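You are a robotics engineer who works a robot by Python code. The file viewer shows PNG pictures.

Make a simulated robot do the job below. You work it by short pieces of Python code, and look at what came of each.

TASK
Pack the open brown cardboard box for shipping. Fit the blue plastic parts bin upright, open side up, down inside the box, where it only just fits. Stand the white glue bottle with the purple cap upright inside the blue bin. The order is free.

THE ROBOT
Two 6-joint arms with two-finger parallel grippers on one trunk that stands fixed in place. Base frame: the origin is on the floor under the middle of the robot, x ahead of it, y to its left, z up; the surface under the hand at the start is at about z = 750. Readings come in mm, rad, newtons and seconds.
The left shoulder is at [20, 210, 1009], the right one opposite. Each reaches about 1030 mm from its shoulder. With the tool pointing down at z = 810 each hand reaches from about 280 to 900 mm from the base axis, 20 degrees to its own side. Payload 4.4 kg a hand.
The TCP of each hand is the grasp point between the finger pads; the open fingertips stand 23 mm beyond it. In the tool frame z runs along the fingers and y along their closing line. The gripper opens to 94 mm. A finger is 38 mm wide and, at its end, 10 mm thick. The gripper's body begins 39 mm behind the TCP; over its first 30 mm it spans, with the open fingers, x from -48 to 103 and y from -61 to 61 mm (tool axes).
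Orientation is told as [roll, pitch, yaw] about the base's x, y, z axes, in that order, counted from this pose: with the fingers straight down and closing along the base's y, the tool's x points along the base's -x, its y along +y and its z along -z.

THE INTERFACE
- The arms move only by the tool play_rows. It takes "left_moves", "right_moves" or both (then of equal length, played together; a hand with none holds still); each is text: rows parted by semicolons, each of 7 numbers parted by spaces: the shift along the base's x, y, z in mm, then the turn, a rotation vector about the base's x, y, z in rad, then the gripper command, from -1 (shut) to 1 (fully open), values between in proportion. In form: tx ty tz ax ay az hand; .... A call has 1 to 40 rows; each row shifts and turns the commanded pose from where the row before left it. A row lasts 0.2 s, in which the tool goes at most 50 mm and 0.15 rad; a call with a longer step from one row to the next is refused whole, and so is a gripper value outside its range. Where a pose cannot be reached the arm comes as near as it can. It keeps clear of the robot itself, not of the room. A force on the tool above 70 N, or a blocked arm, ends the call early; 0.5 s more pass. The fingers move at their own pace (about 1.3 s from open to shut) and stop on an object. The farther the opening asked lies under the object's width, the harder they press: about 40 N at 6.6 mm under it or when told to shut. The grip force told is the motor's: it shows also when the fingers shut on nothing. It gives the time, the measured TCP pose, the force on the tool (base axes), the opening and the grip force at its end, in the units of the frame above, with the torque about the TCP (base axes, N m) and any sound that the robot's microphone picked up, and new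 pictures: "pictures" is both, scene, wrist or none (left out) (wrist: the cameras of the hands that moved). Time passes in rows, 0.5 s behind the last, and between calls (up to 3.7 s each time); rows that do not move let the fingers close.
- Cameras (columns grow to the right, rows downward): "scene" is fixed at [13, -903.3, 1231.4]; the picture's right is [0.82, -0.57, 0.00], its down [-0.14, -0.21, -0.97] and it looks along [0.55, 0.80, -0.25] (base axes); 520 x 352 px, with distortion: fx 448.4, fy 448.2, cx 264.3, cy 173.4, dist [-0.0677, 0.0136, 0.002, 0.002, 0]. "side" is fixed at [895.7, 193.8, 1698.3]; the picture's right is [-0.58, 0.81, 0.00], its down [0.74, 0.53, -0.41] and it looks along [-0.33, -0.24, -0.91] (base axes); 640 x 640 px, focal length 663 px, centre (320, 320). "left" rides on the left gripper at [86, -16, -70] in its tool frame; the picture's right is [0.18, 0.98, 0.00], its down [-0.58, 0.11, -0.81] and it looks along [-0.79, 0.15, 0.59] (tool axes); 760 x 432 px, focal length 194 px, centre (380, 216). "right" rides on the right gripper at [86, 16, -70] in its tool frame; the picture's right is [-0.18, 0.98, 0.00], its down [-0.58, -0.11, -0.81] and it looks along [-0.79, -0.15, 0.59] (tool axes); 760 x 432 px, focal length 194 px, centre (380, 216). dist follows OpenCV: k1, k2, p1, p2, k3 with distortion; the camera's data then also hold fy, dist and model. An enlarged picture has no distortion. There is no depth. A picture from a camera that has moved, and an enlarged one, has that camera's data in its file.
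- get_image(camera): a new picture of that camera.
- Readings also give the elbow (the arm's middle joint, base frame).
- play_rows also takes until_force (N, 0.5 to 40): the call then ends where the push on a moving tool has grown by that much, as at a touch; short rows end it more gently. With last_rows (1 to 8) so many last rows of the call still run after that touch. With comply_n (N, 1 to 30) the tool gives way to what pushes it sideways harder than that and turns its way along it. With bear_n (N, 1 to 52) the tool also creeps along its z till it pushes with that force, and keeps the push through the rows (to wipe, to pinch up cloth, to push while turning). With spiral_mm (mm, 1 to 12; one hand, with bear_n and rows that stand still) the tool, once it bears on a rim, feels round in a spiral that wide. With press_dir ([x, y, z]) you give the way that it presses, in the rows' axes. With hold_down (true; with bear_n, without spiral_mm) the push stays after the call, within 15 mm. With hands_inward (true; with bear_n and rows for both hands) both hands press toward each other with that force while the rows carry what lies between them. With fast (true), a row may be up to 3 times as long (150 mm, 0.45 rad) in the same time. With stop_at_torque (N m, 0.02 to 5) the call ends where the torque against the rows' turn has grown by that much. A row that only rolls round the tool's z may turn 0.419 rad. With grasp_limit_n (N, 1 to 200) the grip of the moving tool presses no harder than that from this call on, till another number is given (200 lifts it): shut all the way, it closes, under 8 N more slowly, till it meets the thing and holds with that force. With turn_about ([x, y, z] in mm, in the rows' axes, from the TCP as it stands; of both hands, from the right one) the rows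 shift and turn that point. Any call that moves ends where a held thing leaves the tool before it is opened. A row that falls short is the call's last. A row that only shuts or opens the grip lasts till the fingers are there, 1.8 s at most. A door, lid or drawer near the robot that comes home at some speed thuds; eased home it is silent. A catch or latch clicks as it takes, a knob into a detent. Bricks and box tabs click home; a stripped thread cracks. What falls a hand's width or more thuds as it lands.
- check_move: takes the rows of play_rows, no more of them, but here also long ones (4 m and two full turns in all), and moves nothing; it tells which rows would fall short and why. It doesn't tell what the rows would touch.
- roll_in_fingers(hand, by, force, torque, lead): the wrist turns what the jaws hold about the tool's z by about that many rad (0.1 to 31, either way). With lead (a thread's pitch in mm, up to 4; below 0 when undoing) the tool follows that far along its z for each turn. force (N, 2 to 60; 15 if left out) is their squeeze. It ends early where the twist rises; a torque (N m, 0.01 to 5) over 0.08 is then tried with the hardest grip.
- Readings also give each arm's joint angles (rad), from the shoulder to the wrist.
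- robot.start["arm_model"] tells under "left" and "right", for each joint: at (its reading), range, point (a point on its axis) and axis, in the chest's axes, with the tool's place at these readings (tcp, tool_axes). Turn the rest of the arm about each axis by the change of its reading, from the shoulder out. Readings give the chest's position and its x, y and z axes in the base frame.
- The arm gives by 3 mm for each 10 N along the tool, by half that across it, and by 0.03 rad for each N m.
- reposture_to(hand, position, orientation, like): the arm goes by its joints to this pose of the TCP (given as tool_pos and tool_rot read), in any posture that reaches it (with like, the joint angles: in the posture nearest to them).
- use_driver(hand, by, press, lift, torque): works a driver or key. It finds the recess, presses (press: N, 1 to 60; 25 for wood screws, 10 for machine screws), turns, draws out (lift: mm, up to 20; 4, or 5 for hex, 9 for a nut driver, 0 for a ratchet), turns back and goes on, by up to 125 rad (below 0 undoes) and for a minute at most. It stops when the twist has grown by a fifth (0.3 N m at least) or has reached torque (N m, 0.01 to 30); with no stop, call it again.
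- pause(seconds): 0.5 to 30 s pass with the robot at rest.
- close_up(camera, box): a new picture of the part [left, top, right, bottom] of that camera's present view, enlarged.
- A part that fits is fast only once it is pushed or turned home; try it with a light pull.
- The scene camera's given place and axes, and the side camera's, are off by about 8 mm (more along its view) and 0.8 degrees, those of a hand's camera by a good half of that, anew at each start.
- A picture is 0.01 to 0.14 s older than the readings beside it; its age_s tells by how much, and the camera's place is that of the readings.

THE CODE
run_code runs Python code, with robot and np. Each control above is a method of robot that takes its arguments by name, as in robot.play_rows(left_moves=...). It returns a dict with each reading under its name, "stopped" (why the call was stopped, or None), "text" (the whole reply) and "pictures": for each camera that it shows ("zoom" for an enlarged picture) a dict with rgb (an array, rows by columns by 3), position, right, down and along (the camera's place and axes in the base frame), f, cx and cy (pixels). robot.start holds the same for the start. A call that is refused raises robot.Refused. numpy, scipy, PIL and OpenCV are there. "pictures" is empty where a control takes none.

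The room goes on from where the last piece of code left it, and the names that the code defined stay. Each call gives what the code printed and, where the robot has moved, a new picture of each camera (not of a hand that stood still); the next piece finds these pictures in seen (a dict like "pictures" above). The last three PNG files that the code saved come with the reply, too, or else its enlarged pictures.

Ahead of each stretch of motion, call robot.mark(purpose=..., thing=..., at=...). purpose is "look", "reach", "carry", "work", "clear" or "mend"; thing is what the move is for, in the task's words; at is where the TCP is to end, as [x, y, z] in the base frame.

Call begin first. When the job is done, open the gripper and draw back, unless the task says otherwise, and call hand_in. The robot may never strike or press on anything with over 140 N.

Request:
begin()

```text
The code runs in /workdir/runs/start0.
t: 0.0
left_tool_pos: [519.0, 270.1, 1059.3]
left_tool_rot: [-0.001, -0.001, -0.001]
left_wrist_force: [-0.2, -0.3, -0.7]
left_ft_torque: [0.0, -0.02, 0.0]
left_opening: 94.0
left_gripper_force: 0.0
left_joint angles: [-0.173, 0.298, 0.0, 2.023, -0.433, 0.929, 0.452]
left_elbow: [194.7, 326.8, 1428.5]
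right_tool_pos: [527.9, -267.2, 1018.3]
right_tool_rot: [-0.002, 0.0, 0.001]
right_wrist_force: [0.0, 0.3, 0.4]
right_ft_torque: [-0.03, 0.02, -0.01]
right_opening: 93.9
right_gripper_force: 0.0
right_joint angles: [-0.143, 0.361, 0.0, 2.053, -0.475, 0.838, 0.482]
right_elbow: [220.2, -326.3, 1417.5]
chest position: [-0.7, -0.1, 1009.5]
chest axes: [[1.0, 0.0, 0.0], [0.0, 1.0, 0.0], [0.0, 0.0, 1.0]]
at 0 s; pictures: scene, right, left, side
```

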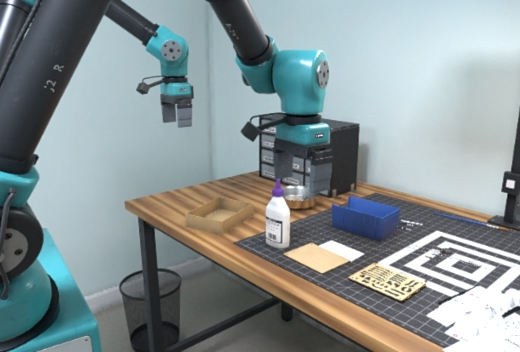

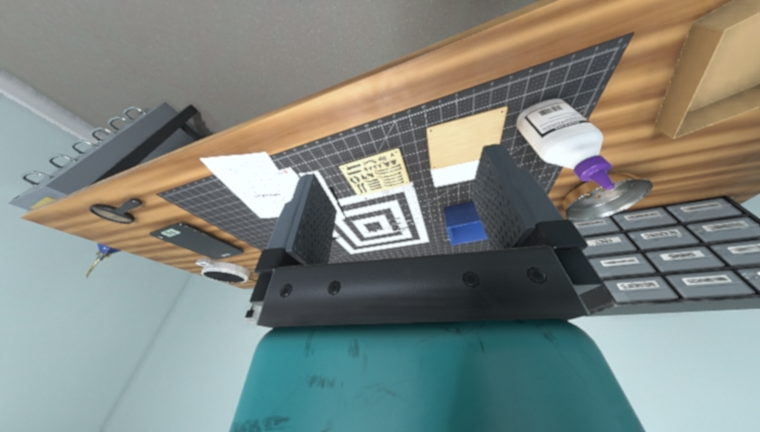

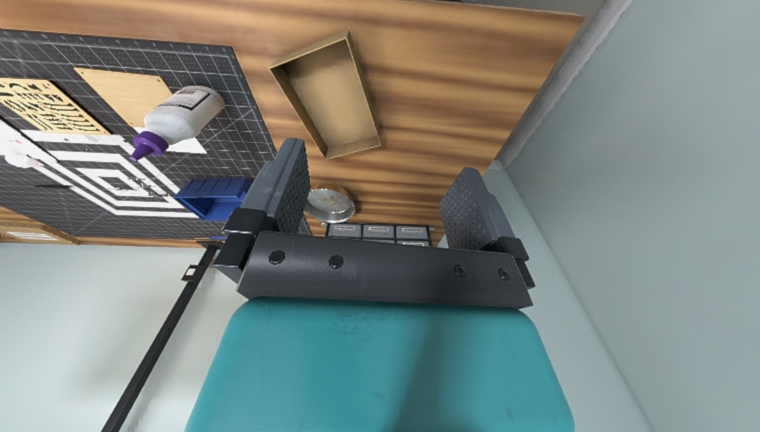

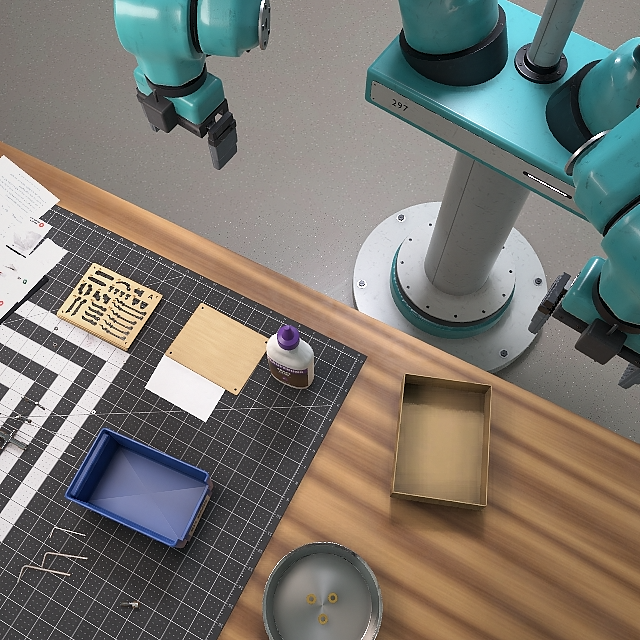

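```python
import json
print(robot.start.keys())
print(robot.start['arm_model'])
from PIL import Image
def sv(p,name):
    Image.fromarray(p['rgb']).save(name)
def cam(p): return {k:v for k,v in p.items() if k!='rgb'}
for k,p in robot.start['pictures'].items(): print(k, cam(p))
z1=robot.close_up(camera='side',box=[50,410,230,570])['pictures']['zoom']
z2=robot.close_up(camera='side',box=[365,360,525,520])['pictures']['zoom']
z3=robot.close_up(camera='side',box=[235,300,345,410])['pictures']['zoom']
print(cam(z1), z1['rgb'].shape)
```

```text
dict_keys(['stopped', 'text', 't', 'left_tool_pos', 'left_tool_rot', 'left_wrist_force', 'left_ft_torque', 'left_opening', 'left_gripper_force', 'left_joint angles', 'left_elbow', 'right_tool_pos', 'right_tool_rot', 'right_wrist_force', 'right_ft_torque', 'right_opening', 'right_gripper_force', 'right_joint angles', 'right_elbow', 'chest position', 'chest axes', 'pictures', 'arm_model'])
{'left': {'at': [-0.17226, 0.2981, 0.0, 2.02249, -0.43232, 0.92921, 0.45169], 'range': [[-2.25147, 2.25147], [-1.46608, 2.05949], [0.0, 0.0], [0.03491, 2.56563], [-2.86234, 2.86234], [-2.00713, 2.00713], [-3.00197, 3.00197]], 'point': [[20.0, 148.4, -167.7], [20.0, 209.6, 0.0], [60.6, 249.0, 128.4], [193.9, 330.3, 418.9], [306.9, 294.4, 378.0], [519.4, 269.4, 227.5], [519.4, 269.2, 157.5]], 'axis': [[0.0, 0.3429, 0.9394], [0.1715, 0.9255, -0.3378], [0.0, 0.0, 0.0], [0.1715, 0.9255, -0.3378], [-0.721, 0.3516, 0.5971], [0.437, 0.8995, -0.002], [-0.0006, 0.0025, 1.0]], 'slides': [False, False, False, False, False, False, False], 'tcp': [519.5, 269.0, 50.5], 'tool_axes': [[-1.0, 0.0006, -0.0006], [0.0006, 1.0, -0.0025], [0.0006, -0.0025, -1.0]]}, 'right': {'at': [-0.14259, 0.36198, 0.0, 2.05181, -0.47421, 0.83793, 0.48241], 'range': [[-2.25147, 2.25147],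 [-1.46608, 2.05949], [0.0, 0.0], [0.03491, 2.56563], [-2.86234, 2.86234], [-2.00713, 2.00713], [-3.00197, 3.00197]], 'point': [[20.0, -148.4, -167.7], [20.0, -209.6, 0.0], [69.2, -248.0, 125.7], [221.9, -327.4, 407.1], [330.2, -291.8, 354.9], [528.9, -267.5, 186.4], [528.9, -267.5, 116.4]], 'axis': [[0.0, 0.3429, -0.9394], [-0.1421, 0.9298, 0.3394], [0.0, 0.0, 0.0], [-0.1421, 0.9298, 0.3394], [0.6585, 0.3448, -0.6689], [-0.4639, 0.8859, 0.0], [0.0001, 0.0, -1.0]], 'slides': [False, False, False, False, False, False, False], 'tcp': [528.9, -267.5, 9.4], 'tool_axes': [[-1.0, 0.0, -0.0001], [0.0, 1.0, 0.0], [0.0001, 0.0, -1.0]]}}
scene {'position': array([  13. , -903.3, 1231.4]), 'right': array([ 0.8223, -0.5691,  0.    ]), 'down': array([-0.1424, -0.2058, -0.9682]), 'along': array([ 0.551 ,  0.7961, -0.2502]), 'f': 448.4, 'cx': 264.3, 'cy': 173.4, 'fy': 448.2, 'dist': array([-0.0677,  0.0136,  0.002 ,  0.002 ,  0.    ]), 'model': 'radial', 'age_s': 0.087}
right {'position': array([ 443.2, -250.8, 1089.2]), 'right': array([0.1842, 0.9829, 0.0019]), 'down': array([ 0.5819, -0.1107,  0.8056]), 'along': array([ 0.7921, -0.1473, -0.5923]), 'f': 193.7, 'cx': 380.0, 'cy': 216.0, 'age_s': 0.017}
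left {'position': array([ 433.7,  254.2, 1127.8]), 'right': array([-0.1836,  0.983 , -0.0032]), 'down': array([0.5813, 0.1113, 0.8061]), 'along': array([ 0.7927,  0.1461, -0.5919]), 'f': 193.7, 'cx': 380.0, 'cy': 216.0, 'age_s': 0.02}
side {'position': array([ 895.7,  193.8, 1698.3]), 'right': array([-0.5827,  0.8127,  0.    ]), 'down': array([ 0.7418,  0.5319, -0.4083]), 'along': array([-0.3318, -0.2379, -0.9128]), 'f': 663.0, 'cx': 320.0, 'cy': 320.0, 'age_s': 0.108}
{'position': array([ 895.7,  193.8, 1698.3]), 'right': array([-0.5827,  0.8127,  0.    ]), 'down': array([ 0.7418,  0.5319, -0.4083]), 'along': array([-0.3318, -0.2379, -0.9128]), 'f': 2357.3, 'cx': 960.0, 'cy': -284.4, 'age_s': 0.108} (640, 640, 3)
at 0 s; pictures: 002_zoom.png, 003_zoom.png, 004_zoom.png
```

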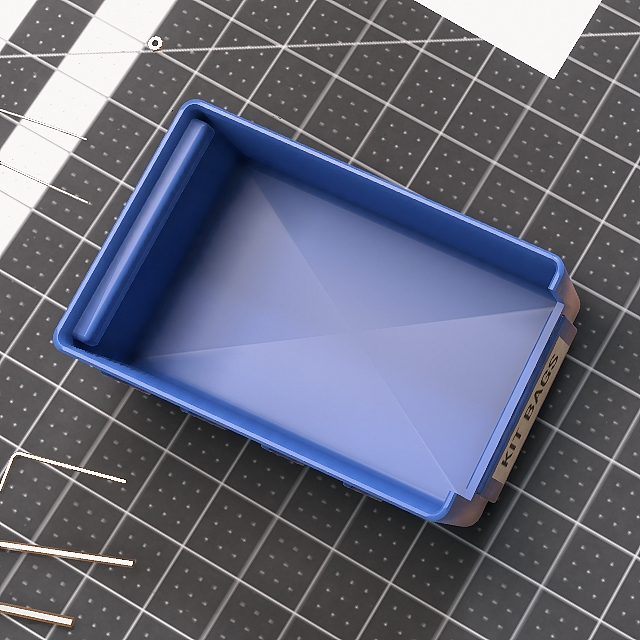

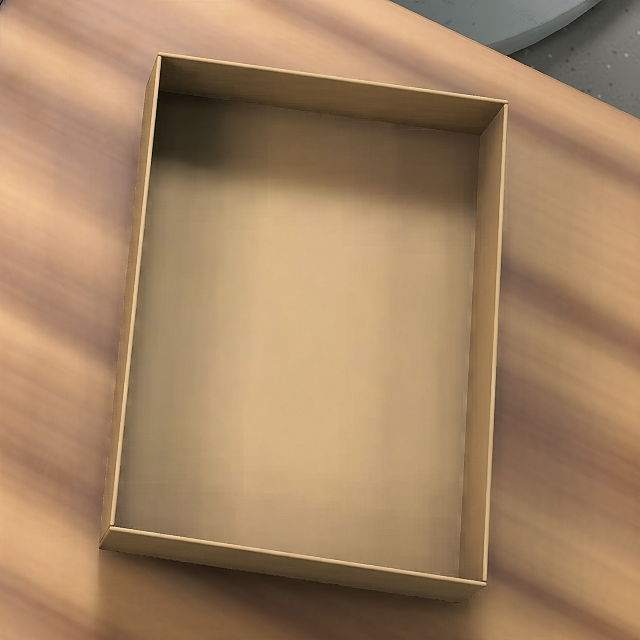

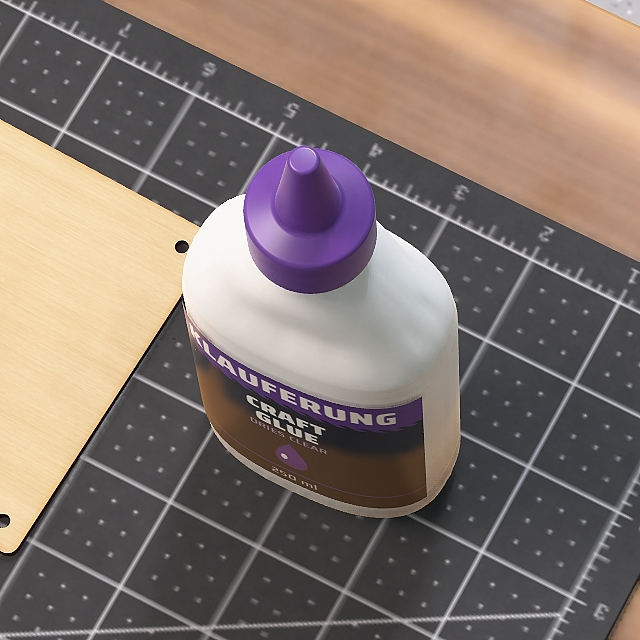

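```python
s1=robot.close_up(camera='scene',box=[322,180,412,250])['pictures']['zoom']
s2=robot.close_up(camera='scene',box=[175,180,265,245])['pictures']['zoom']
s3=robot.close_up(camera='scene',box=[232,170,322,255])['pictures']['zoom']
for s in (s1,s2,s3): print(cam(s), s['rgb'].shape)
```

```text
{'position': array([  13. , -903.3, 1231.4]), 'right': array([ 0.8223, -0.5691,  0.    ]), 'down': array([-0.1424, -0.2058, -0.9682]), 'along': array([ 0.551 ,  0.7961, -0.2502]), 'f': 2246.8, 'cx': -257.1, 'cy': -33.0, 'age_s': 0.087} (353, 520, 3)
{'position': array([  13. , -903.3, 1231.4]), 'right': array([ 0.8223, -0.5691,  0.    ]), 'down': array([-0.1424, -0.2058, -0.9682]), 'along': array([ 0.551 ,  0.7961, -0.2502]), 'f': 2422.7, 'cx': 500.5, 'cy': -35.6, 'age_s': 0.087} (353, 520, 3)
{'position': array([  13. , -903.3, 1231.4]), 'right': array([ 0.8223, -0.5691,  0.    ]), 'down': array([-0.1424, -0.2058, -0.9682]), 'along': array([ 0.551 ,  0.7961, -0.2502]), 'f': 1857.7, 'cx': 207.4, 'cy': 14.0, 'age_s': 0.087} (353, 520, 3)
at 0 s; pictures: 005_zoom.png, 006_zoom.png, 007_zoom.png
```

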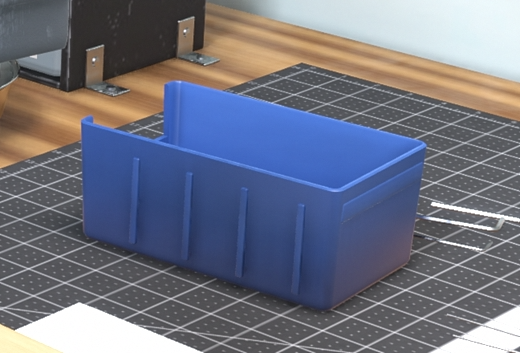

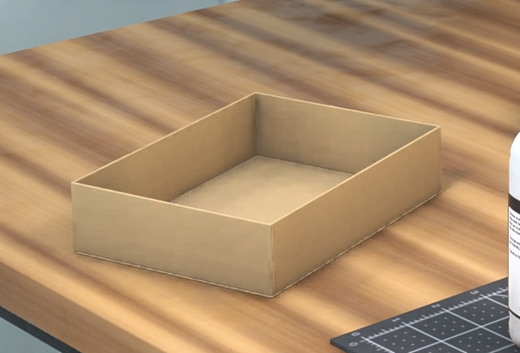

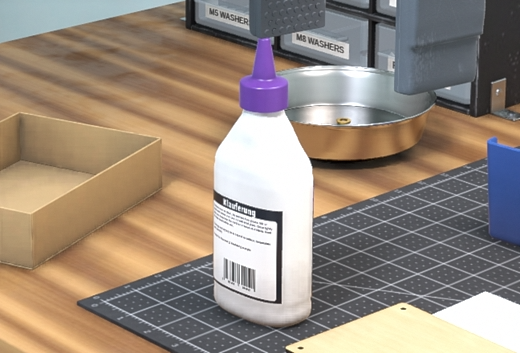

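```python
l1=robot.close_up(camera='left',box=[240,20,420,170])['pictures']['zoom']
l2=robot.close_up(camera='left',box=[110,70,290,230])['pictures']['zoom']
r1=robot.close_up(camera='right',box=[430,80,660,250])['pictures']['zoom']
for s in (l1,l2,r1): print(cam(s), s['rgb'].shape)
```

```text
{'position': array([ 433.7,  254.2, 1127.8]), 'right': array([-0.1836,  0.983 , -0.0032]), 'down': array([0.5813, 0.1113, 0.8061]), 'along': array([ 0.7927,  0.1461, -0.5919]), 'f': 558.0, 'cx': 524.0, 'cy': 564.5, 'age_s': 0.02} (432, 760, 3)
{'position': array([ 433.7,  254.2, 1127.8]), 'right': array([-0.1836,  0.983 , -0.0032]), 'down': array([0.5813, 0.1113, 0.8061]), 'along': array([ 0.7927,  0.1461, -0.5919]), 'f': 523.1, 'cx': 866.0, 'cy': 394.2, 'age_s': 0.02} (432, 760, 3)
{'position': array([ 443.2, -250.8, 1089.2]), 'right': array([0.1842, 0.9829, 0.0019]), 'down': array([ 0.5819, -0.1107,  0.8056]), 'along': array([ 0.7921, -0.1473, -0.5923]), 'f': 492.3, 'cx': -39.3, 'cy': 345.6, 'age_s': 0.017} (432, 760, 3)
at 0 s; pictures: 008_zoom.png, 009_zoom.png, 010_zoom.png
```

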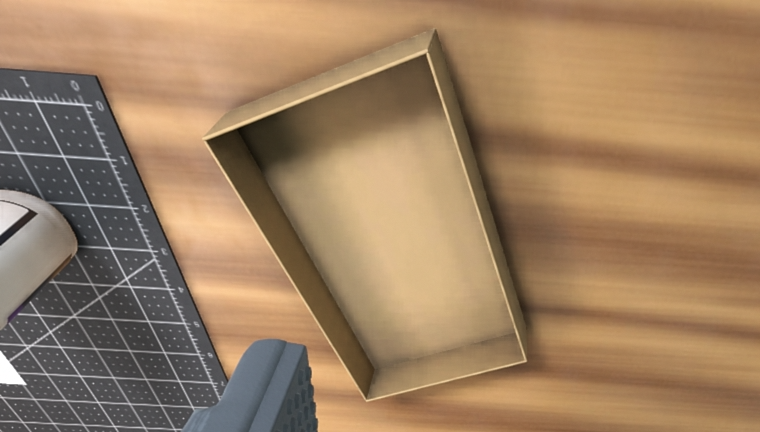

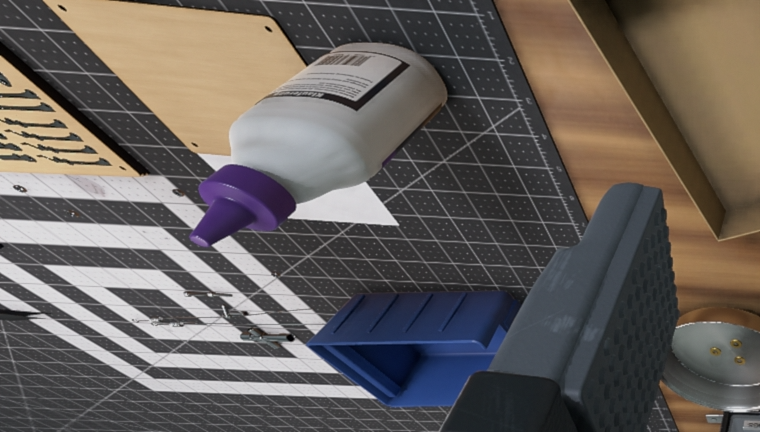

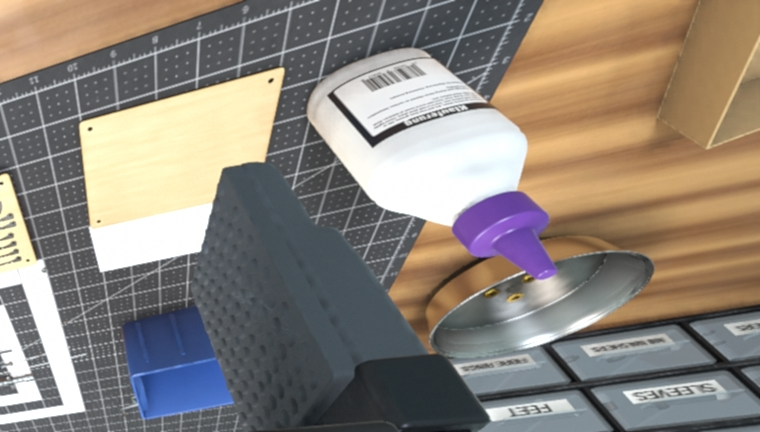

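```python
def ray(p,u,v):
    d=p['along']+(u-p['cx'])/p['f']*p['right']+(v-p['cy'])/p.get('fy',p['f'])*p['down']
    return np.array(p['position'],float), d/np.linalg.norm(d)
def onz(p,u,v,z):
    o,d=ray(p,u,v); return o+d*(z-o[2])/d[2]
def tri(obs):
    A=np.zeros((3,3));b=np.zeros(3)
    rs=[ray(*o) for o in obs]
    for o,d in rs:
        M=np.eye(3)-np.outer(d,d);A+=M;b+=M@o
    X=np.linalg.solve(A,b)
    return X,[round(float(np.linalg.norm(np.cross(X-o,d))),1) for o,d in rs]
def proj(p,X):
    d=np.array(X,float)-p['position']
    return np.array([p['cx']+p['f']*(d@p['right'])/(d@p['along']),p['cy']+p.get('fy',p['f'])*(d@p['down'])/(d@p['along'])])
np.set_printoptions(precision=1,suppress=True)
pts={
'A':[(z2,159,54),(l1,205,138),(s2,272,224)],
'B':[(z2,507,101),(l1,428,51),(s2,72,183)],
'C':[(z2,486,584),(l1,526,361),(s2,255,93)],
'D':[(z2,110,527),(l1,366,400),(s2,440,126),(r1,707,148)],
'Db':[(z2,99,548),(s2,441,193),(r1,659,118)],
'Bb':[(l1,436,29),(s2,75,253)],
'tip':[(z3,303,158),(s3,264,40),(l2,198,240),(r1,546,272)],
'bin_nb':[(z1,187,100),(s1,338,191),(l2,307,345),(r1,131,374)],
'bin_fb':[(z1,54,346),(s1,426,143),(l2,388,405),(r1,142,417)],
'bin_nf':[(z1,561,259),(s1,83,120)],
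'bin_ff':[(z1,441,521),(s1,176,81)],
}
for k,o in pts.items(): print(k,*tri(o))
```

```text
A [566.  109.6 795.5] [2.9, 8.6, 7.8]
B [509.6 219.4 799.3] [2.1, 5.9, 5.1]
C [658.9 294.  799.2] [0.9, 8.5, 8.3]
D [713.5 185.5 798. ] [2.9, 9.3, 10.9, 6.1]
Db [716.1 184.7 763.1] [1.1, 7.3, 8.4]
Bb [510.  221.1 759.4] [5.3, 5.3]
tip [648.8 -29.9 931.8] [3.9, 9.4, 8.9, 7.2]
bin_nb [ 877.6 -173.2  824.5] [5.2, 12.5, 10.1, 13.1]
bin_fb [ 972.  -152.4  824.3] [2.7, 13.7, 11.9, 12.6]
bin_nf [845.7 -26.4 833.9] [4.5, 4.5]
bin_ff [940.6  -3.2 833.4] [5.3, 5.3]
at 0 s; pictures: none, as the robot has not moved
```

```python
b1=robot.close_up(camera='side',box=[55,420,150,520])['pictures']['zoom']
b2=robot.close_up(camera='side',box=[130,460,225,560])['pictures']['zoom']
b3=robot.close_up(camera='scene',box=[328,190,404,243])['pictures']['zoom']
```

```text
at 0 s; pictures: 011_zoom.png, 012_zoom.png, 013_zoom.png
```

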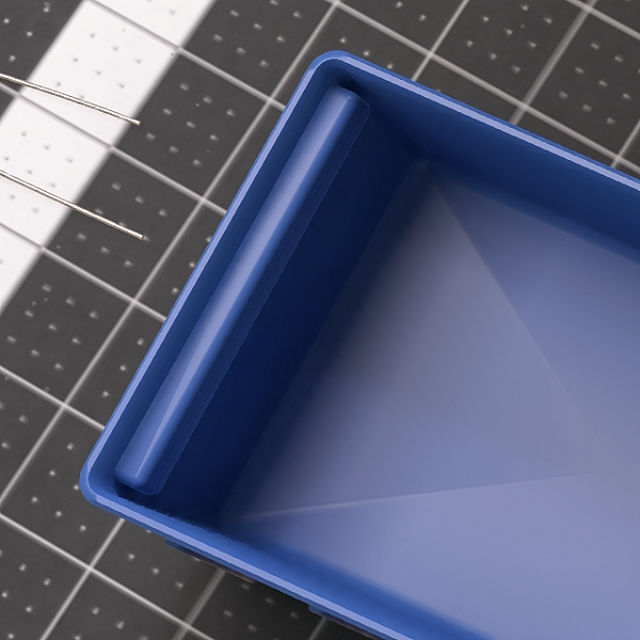

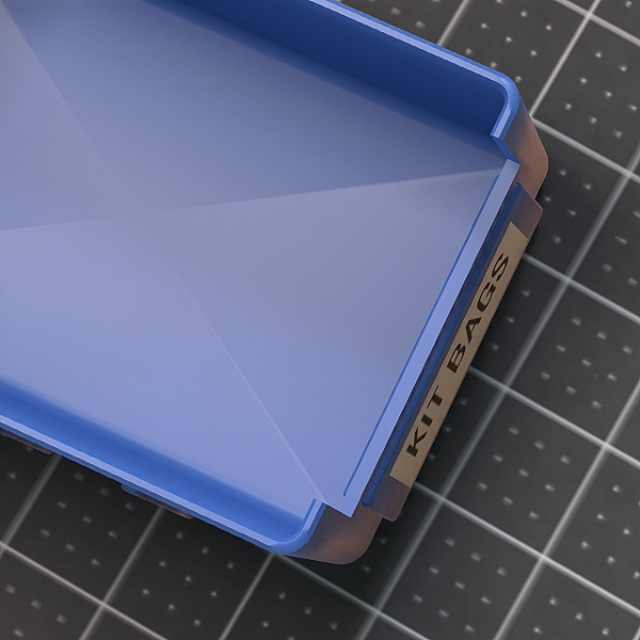

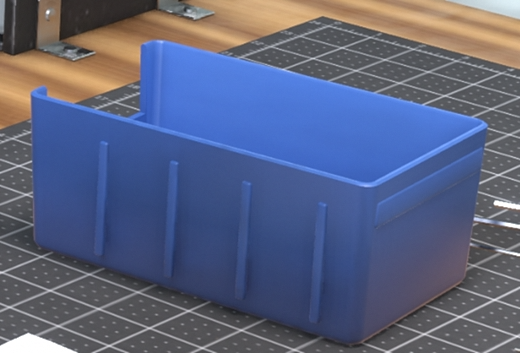

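```python
import cv2, time
def mosaic(camera,S=4,region=None,base=None):
    p=base or robot.get_image(camera=camera)['pictures'][camera]
    H,W=p['rgb'].shape[:2]
    out=np.zeros((H*S,W*S,3),np.uint8)
    q=dict(position=np.array(p['position']),right=p['right'],down=p['down'],along=p['along'],f=p['f']*S,cx=p['cx']*S,cy=p['cy']*S)
    x0,y0,x1,y1=region or (0,0,W,H)
    w,h=W/S,H/S
    nx=int(np.ceil((x1-x0)/(w*0.9)));ny=int(np.ceil((y1-y0)/(h*0.9)))
    for cx in np.linspace(x0,max(x0,x1-w),nx):
        for cy in np.linspace(y0,max(y0,y1-h),ny):
            z=robot.close_up(camera=camera,box=[int(cx),int(cy),int(min(W,int(cx)+w)),int(min(H,int(cy)+h))])['pictures']['zoom']
            s=q['f']/z['f']
            # pixel-edge convention
            M=np.array([[s,0,q['cx']-s*z['cx']+0.5*s-0.5],[0,s,q['cy']-s*z['cy']+0.5*s-0.5]])
            im=cv2.warpAffine(z['rgb'],M,(W*S,H*S),flags=cv2.INTER_LINEAR)
            m=cv2.warpAffine(np.full(z['rgb'].shape[:2],255,np.uint8),M,(W*S,H*S),flags=cv2.INTER_LINEAR)==255
            out[m]=im[m]
    q['rgb']=out
    return q
t0=time.time()
Mside=mosaic('side',4)
Mscene=mosaic('scene',5,(110,40,520,352))
Mleft=mosaic('left',4,(0,0,620,270))
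Mright=mosaic('right',4,(180,0,760,280))
print(time.time()-t0)
sv(Mside,'m_side.png');sv(Mscene,'m_scene.png');sv(Mright,'m_right.png')
```

```text
41.22742676734924
at 0 s; pictures: none, as the robot has not moved
```

```python
def rect(p,z,xr=(450,1150),yr=(-600,400),s=1.0):
    xs=np.arange(xr[0],xr[1],1/s)+0.5/s; ys=np.arange(yr[0],yr[1],1/s)+0.5/s
    X,Y=np.meshgrid(xs,ys,indexing='ij')
    D=np.stack([X,Y,np.full_like(X,z)],-1)-p['position']
    w=D@p['along']; w=np.where(w>1,w,1e-6)
    u=p['cx']+p['f']*(D@p['right'])/w-0.5; v=p['cy']+p['f']*(D@p['down'])/w-0.5
    return cv2.remap(p['rgb'],u.astype(np.float32),v.astype(np.float32),cv2.INTER_LINEAR)
R=[rect(m,757) for m in (Mside,Mscene,Mleft,Mright)]
Image.fromarray(np.vstack([np.hstack(R[:2]),np.hstack(R[2:])])).save('rect.png')
import os;print(os.getcwd())
```

```text
/workdir/runs/start0
at 0 s; pictures: rect.png
```

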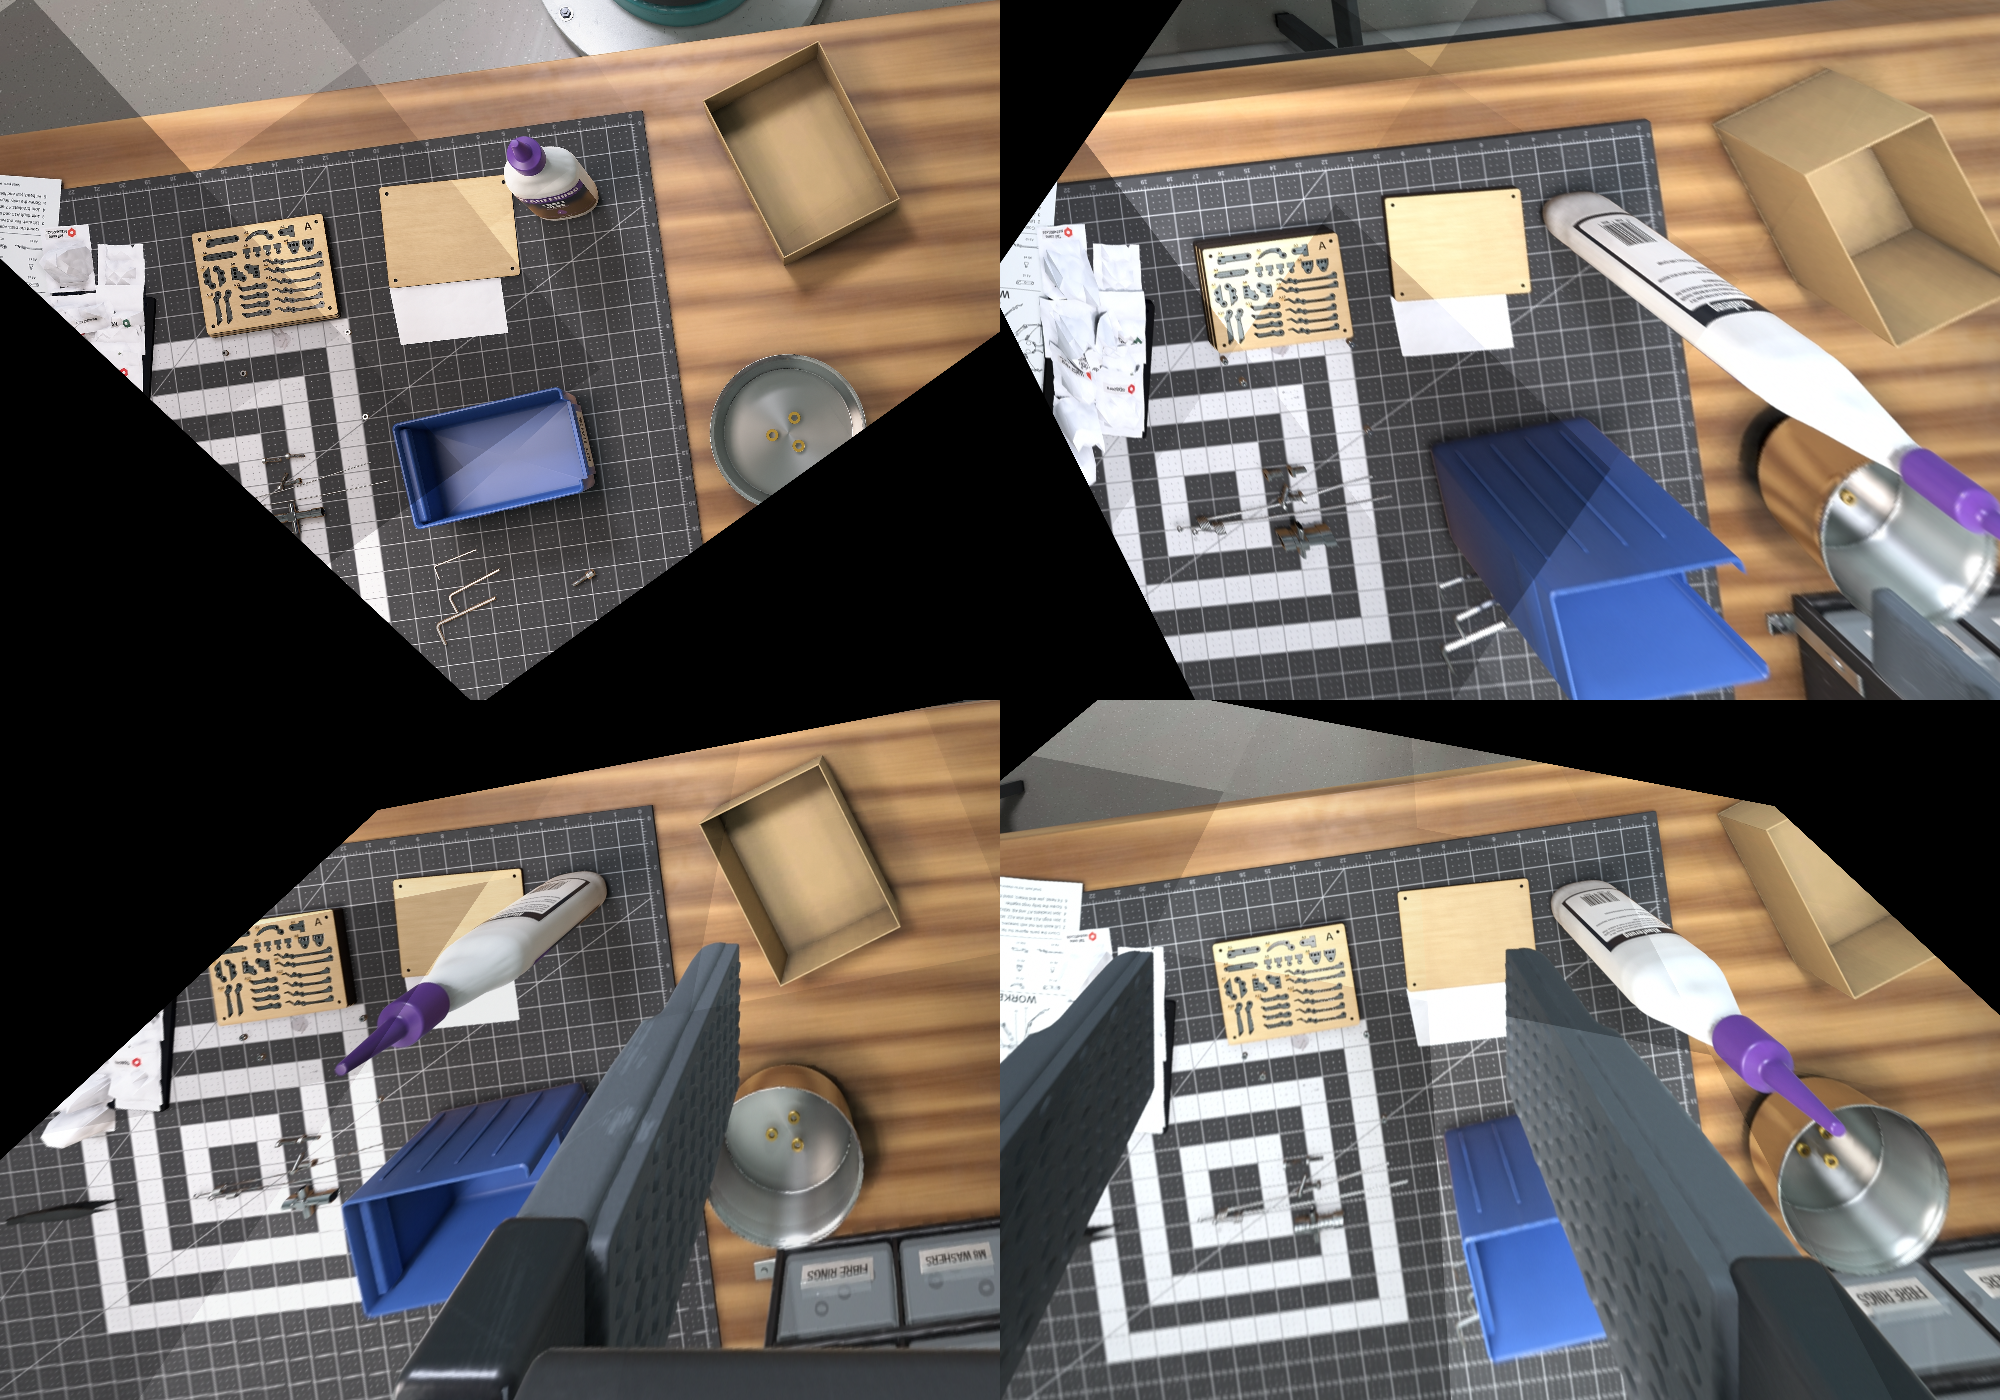

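```python
from scipy.optimize import least_squares
from scipy.spatial.transform import Rotation as Rot
CAMS={'side':Mside,'scene':Mscene,'left':Mleft,'right':Mright}
def camname(p):
    return min(CAMS,key=lambda k:np.linalg.norm(CAMS[k]['position']-p['position']))
def Rm(p):
    R=np.stack([p['right'],p['down'],p['along']],1); U,_,Vt=np.linalg.svd(R); return U@Vt
def corr(p,c):
    R=Rm(p); q=dict(p); q['position']=np.array(p['position'])+R@c[:3]
    R2=R@Rot.from_rotvec(c[3:]).as_matrix(); q['right'],q['down'],q['along']=R2.T
    return q
def fromrect(n,c,r,z=757): 
    p=CAMS[n]; u,v=proj(p,[450+r,-600+c,z]); return (n,p,u,v)
P=[]  # (zgroup, obs)
def addr(g,**kw): P.append((g,[fromrect(n,*cr) for n,cr in kw.items()]))
addr('mat',side=(643,111),scene=(649,120),left=(653,105),right=(655,111))
addr('ply',side=(387,194),scene=(394,204),left=(400,186),right=(406,199))
addr('ply',side=(504,182),scene=(512,198),left=(514,177),right=(522,186))
addr('ply',side=(396,280),scene=(402,293),left=(408,269),right=(414,284))
addr('mat',side=(401,345),scene=(403,356),right=(418,346))
addr('mat',side=(508,332),scene=(514,348),left=(521,320))
addr('mat',scene=(391,640),right=(408,621))
addr('mat',side=(302,377),scene=(302,385),left=(321,359),right=(321,376))
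for k,g in (('A','box'),('B','box'),('C','box'),('D','box'),('tip','tip')):
    P.append((g,[(camname(o[0]),)+o for o in pts[k]]))
SIG={'side':[5,5,8,.008,.008,.008],'scene':[5,5,8,.008,.008,.008],'left':[2.7,2.7,4,.0045,.0045,.0045],'right':[2.7,2.7,4,.0045,.0045,.0045]}
def BA(P,C0=None,sig=0.0008,verbose=True):
    names=list(CAMS); gs=sorted(set(g for g,_ in P))
    C0=C0 or {n:np.zeros(6) for n in names}
    X0=[tri([(corr(p,C0[n]),u,v) for n,p,u,v in o])[0] for g,o in P]
    z0=[np.median([X[2] for X,(g,_) in zip(X0,P) if g==gg]) for gg in gs]
    x0=np.r_[np.concatenate([C0[n] for n in names]),z0,np.array(X0)[:,:2].ravel()]
    O=[(i,gs.index(g),names.index(n),Rm(p),np.array(p['position']),(u-p['cx'])/p['f'],(v-p['cy'])/p['f']) for i,(g,o) in enumerate(P) for n,p,u,v in o]
    I,G,N=[np.array([o[j] for o in O]) for j in range(3)]
    RR=np.array([o[3] for o in O]);PP=np.array([o[4] for o in O]);UV=np.array([o[5:] for o in O])
    sg=np.concatenate([SIG[n] for n in names])
    def res(x):
        C=x[:24].reshape(4,6);Z=x[24:24+len(gs)];XY=x[24+len(gs):].reshape(-1,2)
        X=np.c_[XY[I],Z[G]]
        d=np.einsum('nij,ni->nj',RR,X-PP)-C[N,:3]
        d=np.einsum('nij,ni->nj',Rot.from_rotvec(C[:,3:]).as_matrix()[N],d)
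        e=(d[:,:2]/d[:,2:]-UV)/sig/np.sqrt(1+(UV**2).sum(1,keepdims=True))
        e=e/(1+(e**2).sum(1,keepdims=True)/9)**0.25
        return np.r_[e.ravel(),x[:24]/sg]
    r=least_squares(res,x0,x_scale='jac')
    x=r.x; C={n:x[6*i:6*i+6] for i,n in enumerate(names)}; Z=dict(zip(gs,x[24:24+len(gs)]))
    XY=x[24+len(gs):].reshape(-1,2)
    if verbose:
        for n in names: print(n,C[n][:3],np.round(C[n][3:]*1000,1),'rms',np.sqrt(np.mean(r.fun[:-24].reshape(-1,2)[N==names.index(n)]**2)).round(2))
        print({k:round(v,1) for k,v in Z.items()})
    return C,Z,np.c_[XY,[Z[g] for g,_ in P]]
C,Z,X=BA(P)
print(X)
```

```text
side [2.7 4.2 5.7] [-5.4  3.2  2.3] rms 0.8
scene [-1.7 -5.4 15.9] [-13.7  -6.1  -0.2] rms 0.75
left [ 2.5  3.  -1.3] [-6.   8.3 -3.1] rms 0.59
right [-6.1 -2.6  2.2] [ 4.1 -7.9  3.4] rms 0.64
{'box': np.float64(787.0), 'mat': np.float64(748.6), 'ply': np.float64(752.9), 'tip': np.float64(925.0)}
[[ 562.9   51.6  748.6]
 [ 646.3 -202.5  752.9]
 [ 635.3  -86.2  752.9]
 [ 731.5 -194.9  752.9]
 [ 797.3 -190.7  748.6]
 [ 785.9  -83.   748.6]
 [1073.4 -203.4  748.6]
 [ 827.9 -288.9  748.6]
 [ 566.6  116.   787. ]
 [ 510.7  226.3  787. ]
 [ 661.4  302.7  787. ]
 [ 717.3  191.7  787. ]
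 [ 651.2  -25.7  925. ]]
at 0 s; pictures: none, as the robot has not moved
```

```python
def hp(im):
    g=np.log(cv2.cvtColor(im,cv2.COLOR_RGB2GRAY).astype(np.float32)+20)
    return cv2.GaussianBlur(g,(0,0),1.5)-cv2.GaussianBlur(g,(0,0),8)
def match(ref,oth,z,xr=(540,1150),yr=(-520,130),step=40,h=36,sr=10,s=2.0,thr=0.85):
    a=hp(rect(ref,z,xr,yr,s)); out=[]
    bs={n:hp(rect(p,z,xr,yr,s)) for n,p in oth.items()}
    for r in range(h+sr,a.shape[0]-h-sr,int(step*s)):
        for c in range(h+sr,a.shape[1]-h-sr,int(step*s)):
            T=a[r-h:r+h,c-h:c+h]
            if T.std()<0.03: continue
            X=np.array([xr[0]+r/s,yr[0]+c/s,z]); o={}
            for n,b in bs.items():
                m=cv2.matchTemplate(b[r-h-sr:r+h+sr,c-h-sr:c+h+sr],T,cv2.TM_CCOEFF_NORMED)
                i,j=np.unravel_index(m.argmax(),m.shape)
                if m[i,j]<thr or min(i,j)==0 or max(i,j)==2*sr: continue
                Hh=np.array([[m[i+1,j]+m[i-1,j]-2*m[i,j],(m[i+1,j+1]+m[i-1,j-1]-m[i+1,j-1]-m[i-1,j+1])/4],[0,m[i,j+1]+m[i,j-1]-2*m[i,j]]]);Hh[1,0]=Hh[0,1]
                if np.linalg.eigvalsh(Hh).max()>-0.006: continue
                d=-np.linalg.solve(Hh,[(m[i+1,j]-m[i-1,j])/2,(m[i,j+1]-m[i,j-1])/2])
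                o[n]=proj(oth[n],X+np.r_[(np.array([i,j])-sr+d)/s,0])
            if o: out.append((X,o))
    return out
CC={n:corr(CAMS[n],C[n]) for n in CAMS}
mm=match(CC['side'],{n:CC[n] for n in ('scene','left','right')},Z['mat'])
P2=[('mat',[('side',Mside,*proj(CC['side'],X))]+[(n,CAMS[n],*uv) for n,uv in o.items()]) for X,o in mm if X[1]<45+(X[0]-563)*0.11-20]
print(len(P2),{n:sum(n in [q[0] for q in o] for g,o in P2) for n in CAMS})
C,Z,X=BA(P+P2,C,sig=0.0004)
print(X[:13])
CC={n:corr(CAMS[n],C[n]) for n in CAMS}
im=rect(CC['side'],Z['mat'],(540,900),(-520,130),2.0)
Image.fromarray(im).save('rect.png')
```

```text
55 {'side': 55, 'scene': 37, 'left': 32, 'right': 33}
side [2.5 4.8 4.8] [-4.6  2.8  3.3] rms 0.71
scene [-0.7 -8.2 18.1] [-16.4  -6.6  -1.1] rms 0.68
left [ 2.7  2.7 -1.5] [-6.5  7.6 -4. ] rms 0.78
right [-6.7 -3.3  2.4] [ 1.9 -8.2  4.2] rms 0.86
{'box': np.float64(786.6), 'mat': np.float64(749.7), 'ply': np.float64(753.1), 'tip': np.float64(924.9)}
[[ 563.3   50.8  749.7]
 [ 646.3 -203.2  753.1]
 [ 635.5  -86.9  753.1]
 [ 731.7 -195.6  753.1]
 [ 797.  -191.5  749.7]
 [ 785.8  -83.   749.7]
 [1072.7 -204.2  749.7]
 [ 827.9 -289.3  749.7]
 [ 566.7  115.6  786.6]
 [ 510.8  226.1  786.6]
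 [ 661.7  302.5  786.6]
 [ 717.8  191.3  786.6]
 [ 651.3  -26.3  924.9]]
at 0 s; pictures: rect.png
```

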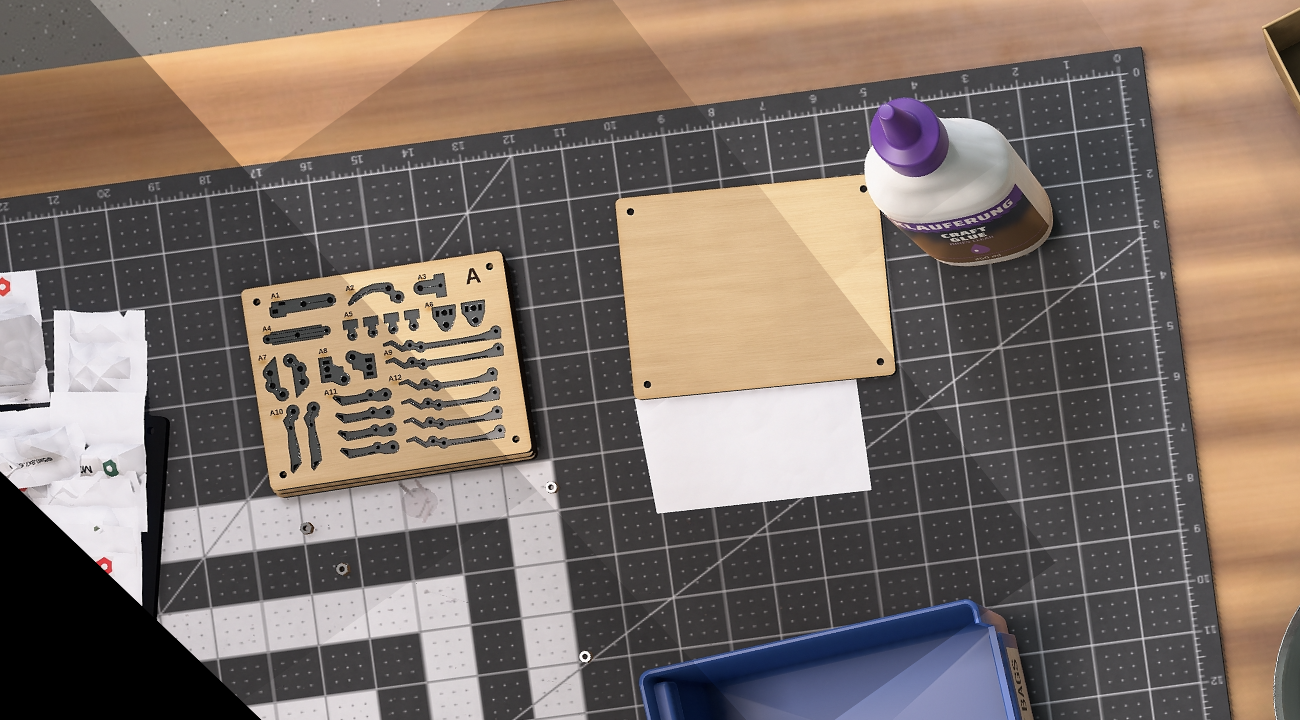

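```python
def K(p): return corr(p,C[camname(p)])
def T(obs): return tri([(K(p),u,v) for p,u,v in obs])
for k,o in pts.items(): print(k,*T(o))
zt=np.mean([T(pts[k])[0][2] for k in pts if k.startswith('bin')]);print(zt)
im=rect(K(z1),zt,(820,1000),(-200,40),5.0)
Image.fromarray(im).save('rect.png')
im=rect(K(z2),Z['box'],(490,740),(90,330),4.0)
Image.fromarray(im).save('rect2.png')
```

```text
A [567.5 115.1 786.5] [0.3, 1.0, 0.9]
B [510.6 225.9 786.8] [0.3, 0.3, 0.1]
C [661.6 302.7 786.7] [0.4, 0.4, 0.1]
D [718.  191.4 786.8] [0.3, 0.6, 0.4, 0.2]
Db [718.8 192.1 747.8] [0.3, 0.8, 0.9]
Bb [510.4 226.1 747.3] [0.1, 0.1]
tip [651.4 -26.4 924.9] [0.1, 0.1, 0.1, 0.1]
bin_nb [ 879.4 -170.5  818.6] [0.9, 1.0, 0.9, 2.2]
bin_fb [ 974.  -149.4  818.2] [1.2, 1.7, 0.6, 2.0]
bin_nf [844.3 -18.1 820.8] [0.3, 0.3]
bin_ff [939.5   5.3 819.3] [0.1, 0.1]
819.2298138471231
at 0 s; pictures: rect.png, rect2.png
```

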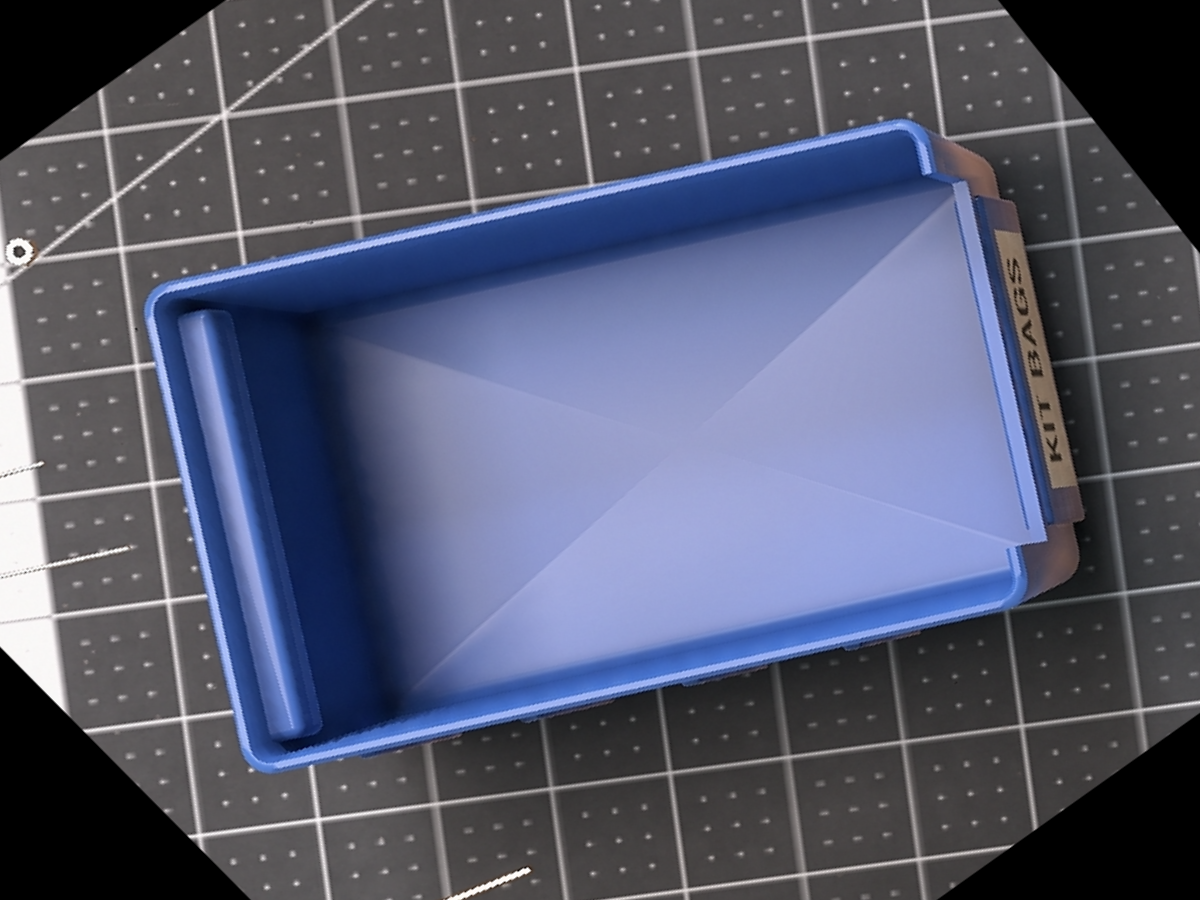

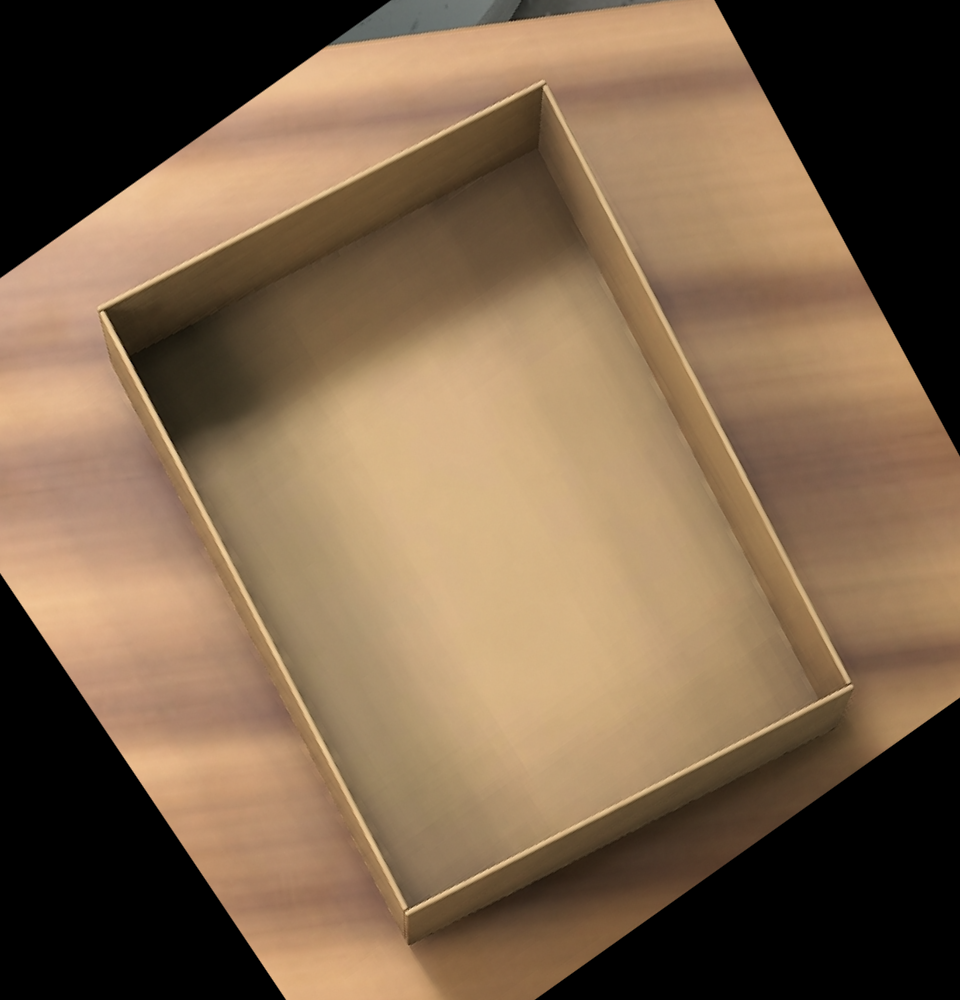

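```python
def rectp(p,O,eu,ev,ur,vr,s=5.0,tick=10):
    us=np.arange(ur[0],ur[1],1/s)+0.5/s; vs=np.arange(vr[0],vr[1],1/s)+0.5/s
    U,V=np.meshgrid(us,vs)
    D=np.array(O)+U[...,None]*eu+V[...,None]*ev-p['position']
    w=D@p['along']; w=np.where(w>1,w,1e-6)
    u=p['cx']+p['f']*(D@p['right'])/w-0.5; v=p['cy']+p['f']*(D@p['down'])/w-0.5
    im=cv2.remap(p['rgb'],u.astype(np.float32),v.astype(np.float32),cv2.INTER_CUBIC)
    if tick:
        ov=im.copy()
        for a in range(int(np.ceil(ur[0]/tick))*tick,int(ur[1]),tick):
            c=int((a-ur[0])*s); cv2.line(ov,(c,0),(c,im.shape[0]),(0,255,0),1); cv2.putText(im,str(a),(c+2,10),0,0.35,(255,255,0));cv2.putText(ov,str(a),(c+2,10),0,0.35,(255,255,0))
        for a in range(int(np.ceil(vr[0]/tick))*tick,int(vr[1]),tick):
            c=int((a-vr[0])*s); cv2.line(ov,(0,c),(im.shape[1],c),(0,255,0),1); cv2.putText(im,str(a),(0,c-2),0,0.35,(255,255,0));cv2.putText(ov,str(a),(0,c-2),0,0.35,(255,255,0))
        im=cv2.addWeighted(im,0.7,ov,0.3,0)
    return im
a=np.radians(12.5); el=np.array([-np.sin(a),np.cos(a),0]); ew=np.array([np.cos(a),np.sin(a),0]); ez=np.array([0,0,1.])
Ob=np.array([909.2,-82.6,819.2])
i1=rectp(K(z1),Ob,el,ew,(-100,100),(-65,65))
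i2=rectp(K(b3),Ob-50*ew,el,-ez,(-100,100),(-15,85))
i3=rectp(K(b3),Ob-80*el,ew,-ez,(-100,100),(-15,85))
i4=rectp(K(r1),Ob-50*ew,el,-ez,(-100,100),(-15,85))
i5=rectp(K(l2),Ob-50*ew,el,-ez,(-100,100),(-15,85))
i6=rectp(K(z1),Ob-67*ez,el,ew,(-100,100),(-65,65))
Image.fromarray(np.vstack([i1,i6])).save('a.png')
Image.fromarray(np.vstack([i2,i3])).save('b.png')
Image.fromarray(np.vstack([i4,i5])).save('c.png')
```

```text
at 0 s; pictures: a.png, b.png, c.png
```

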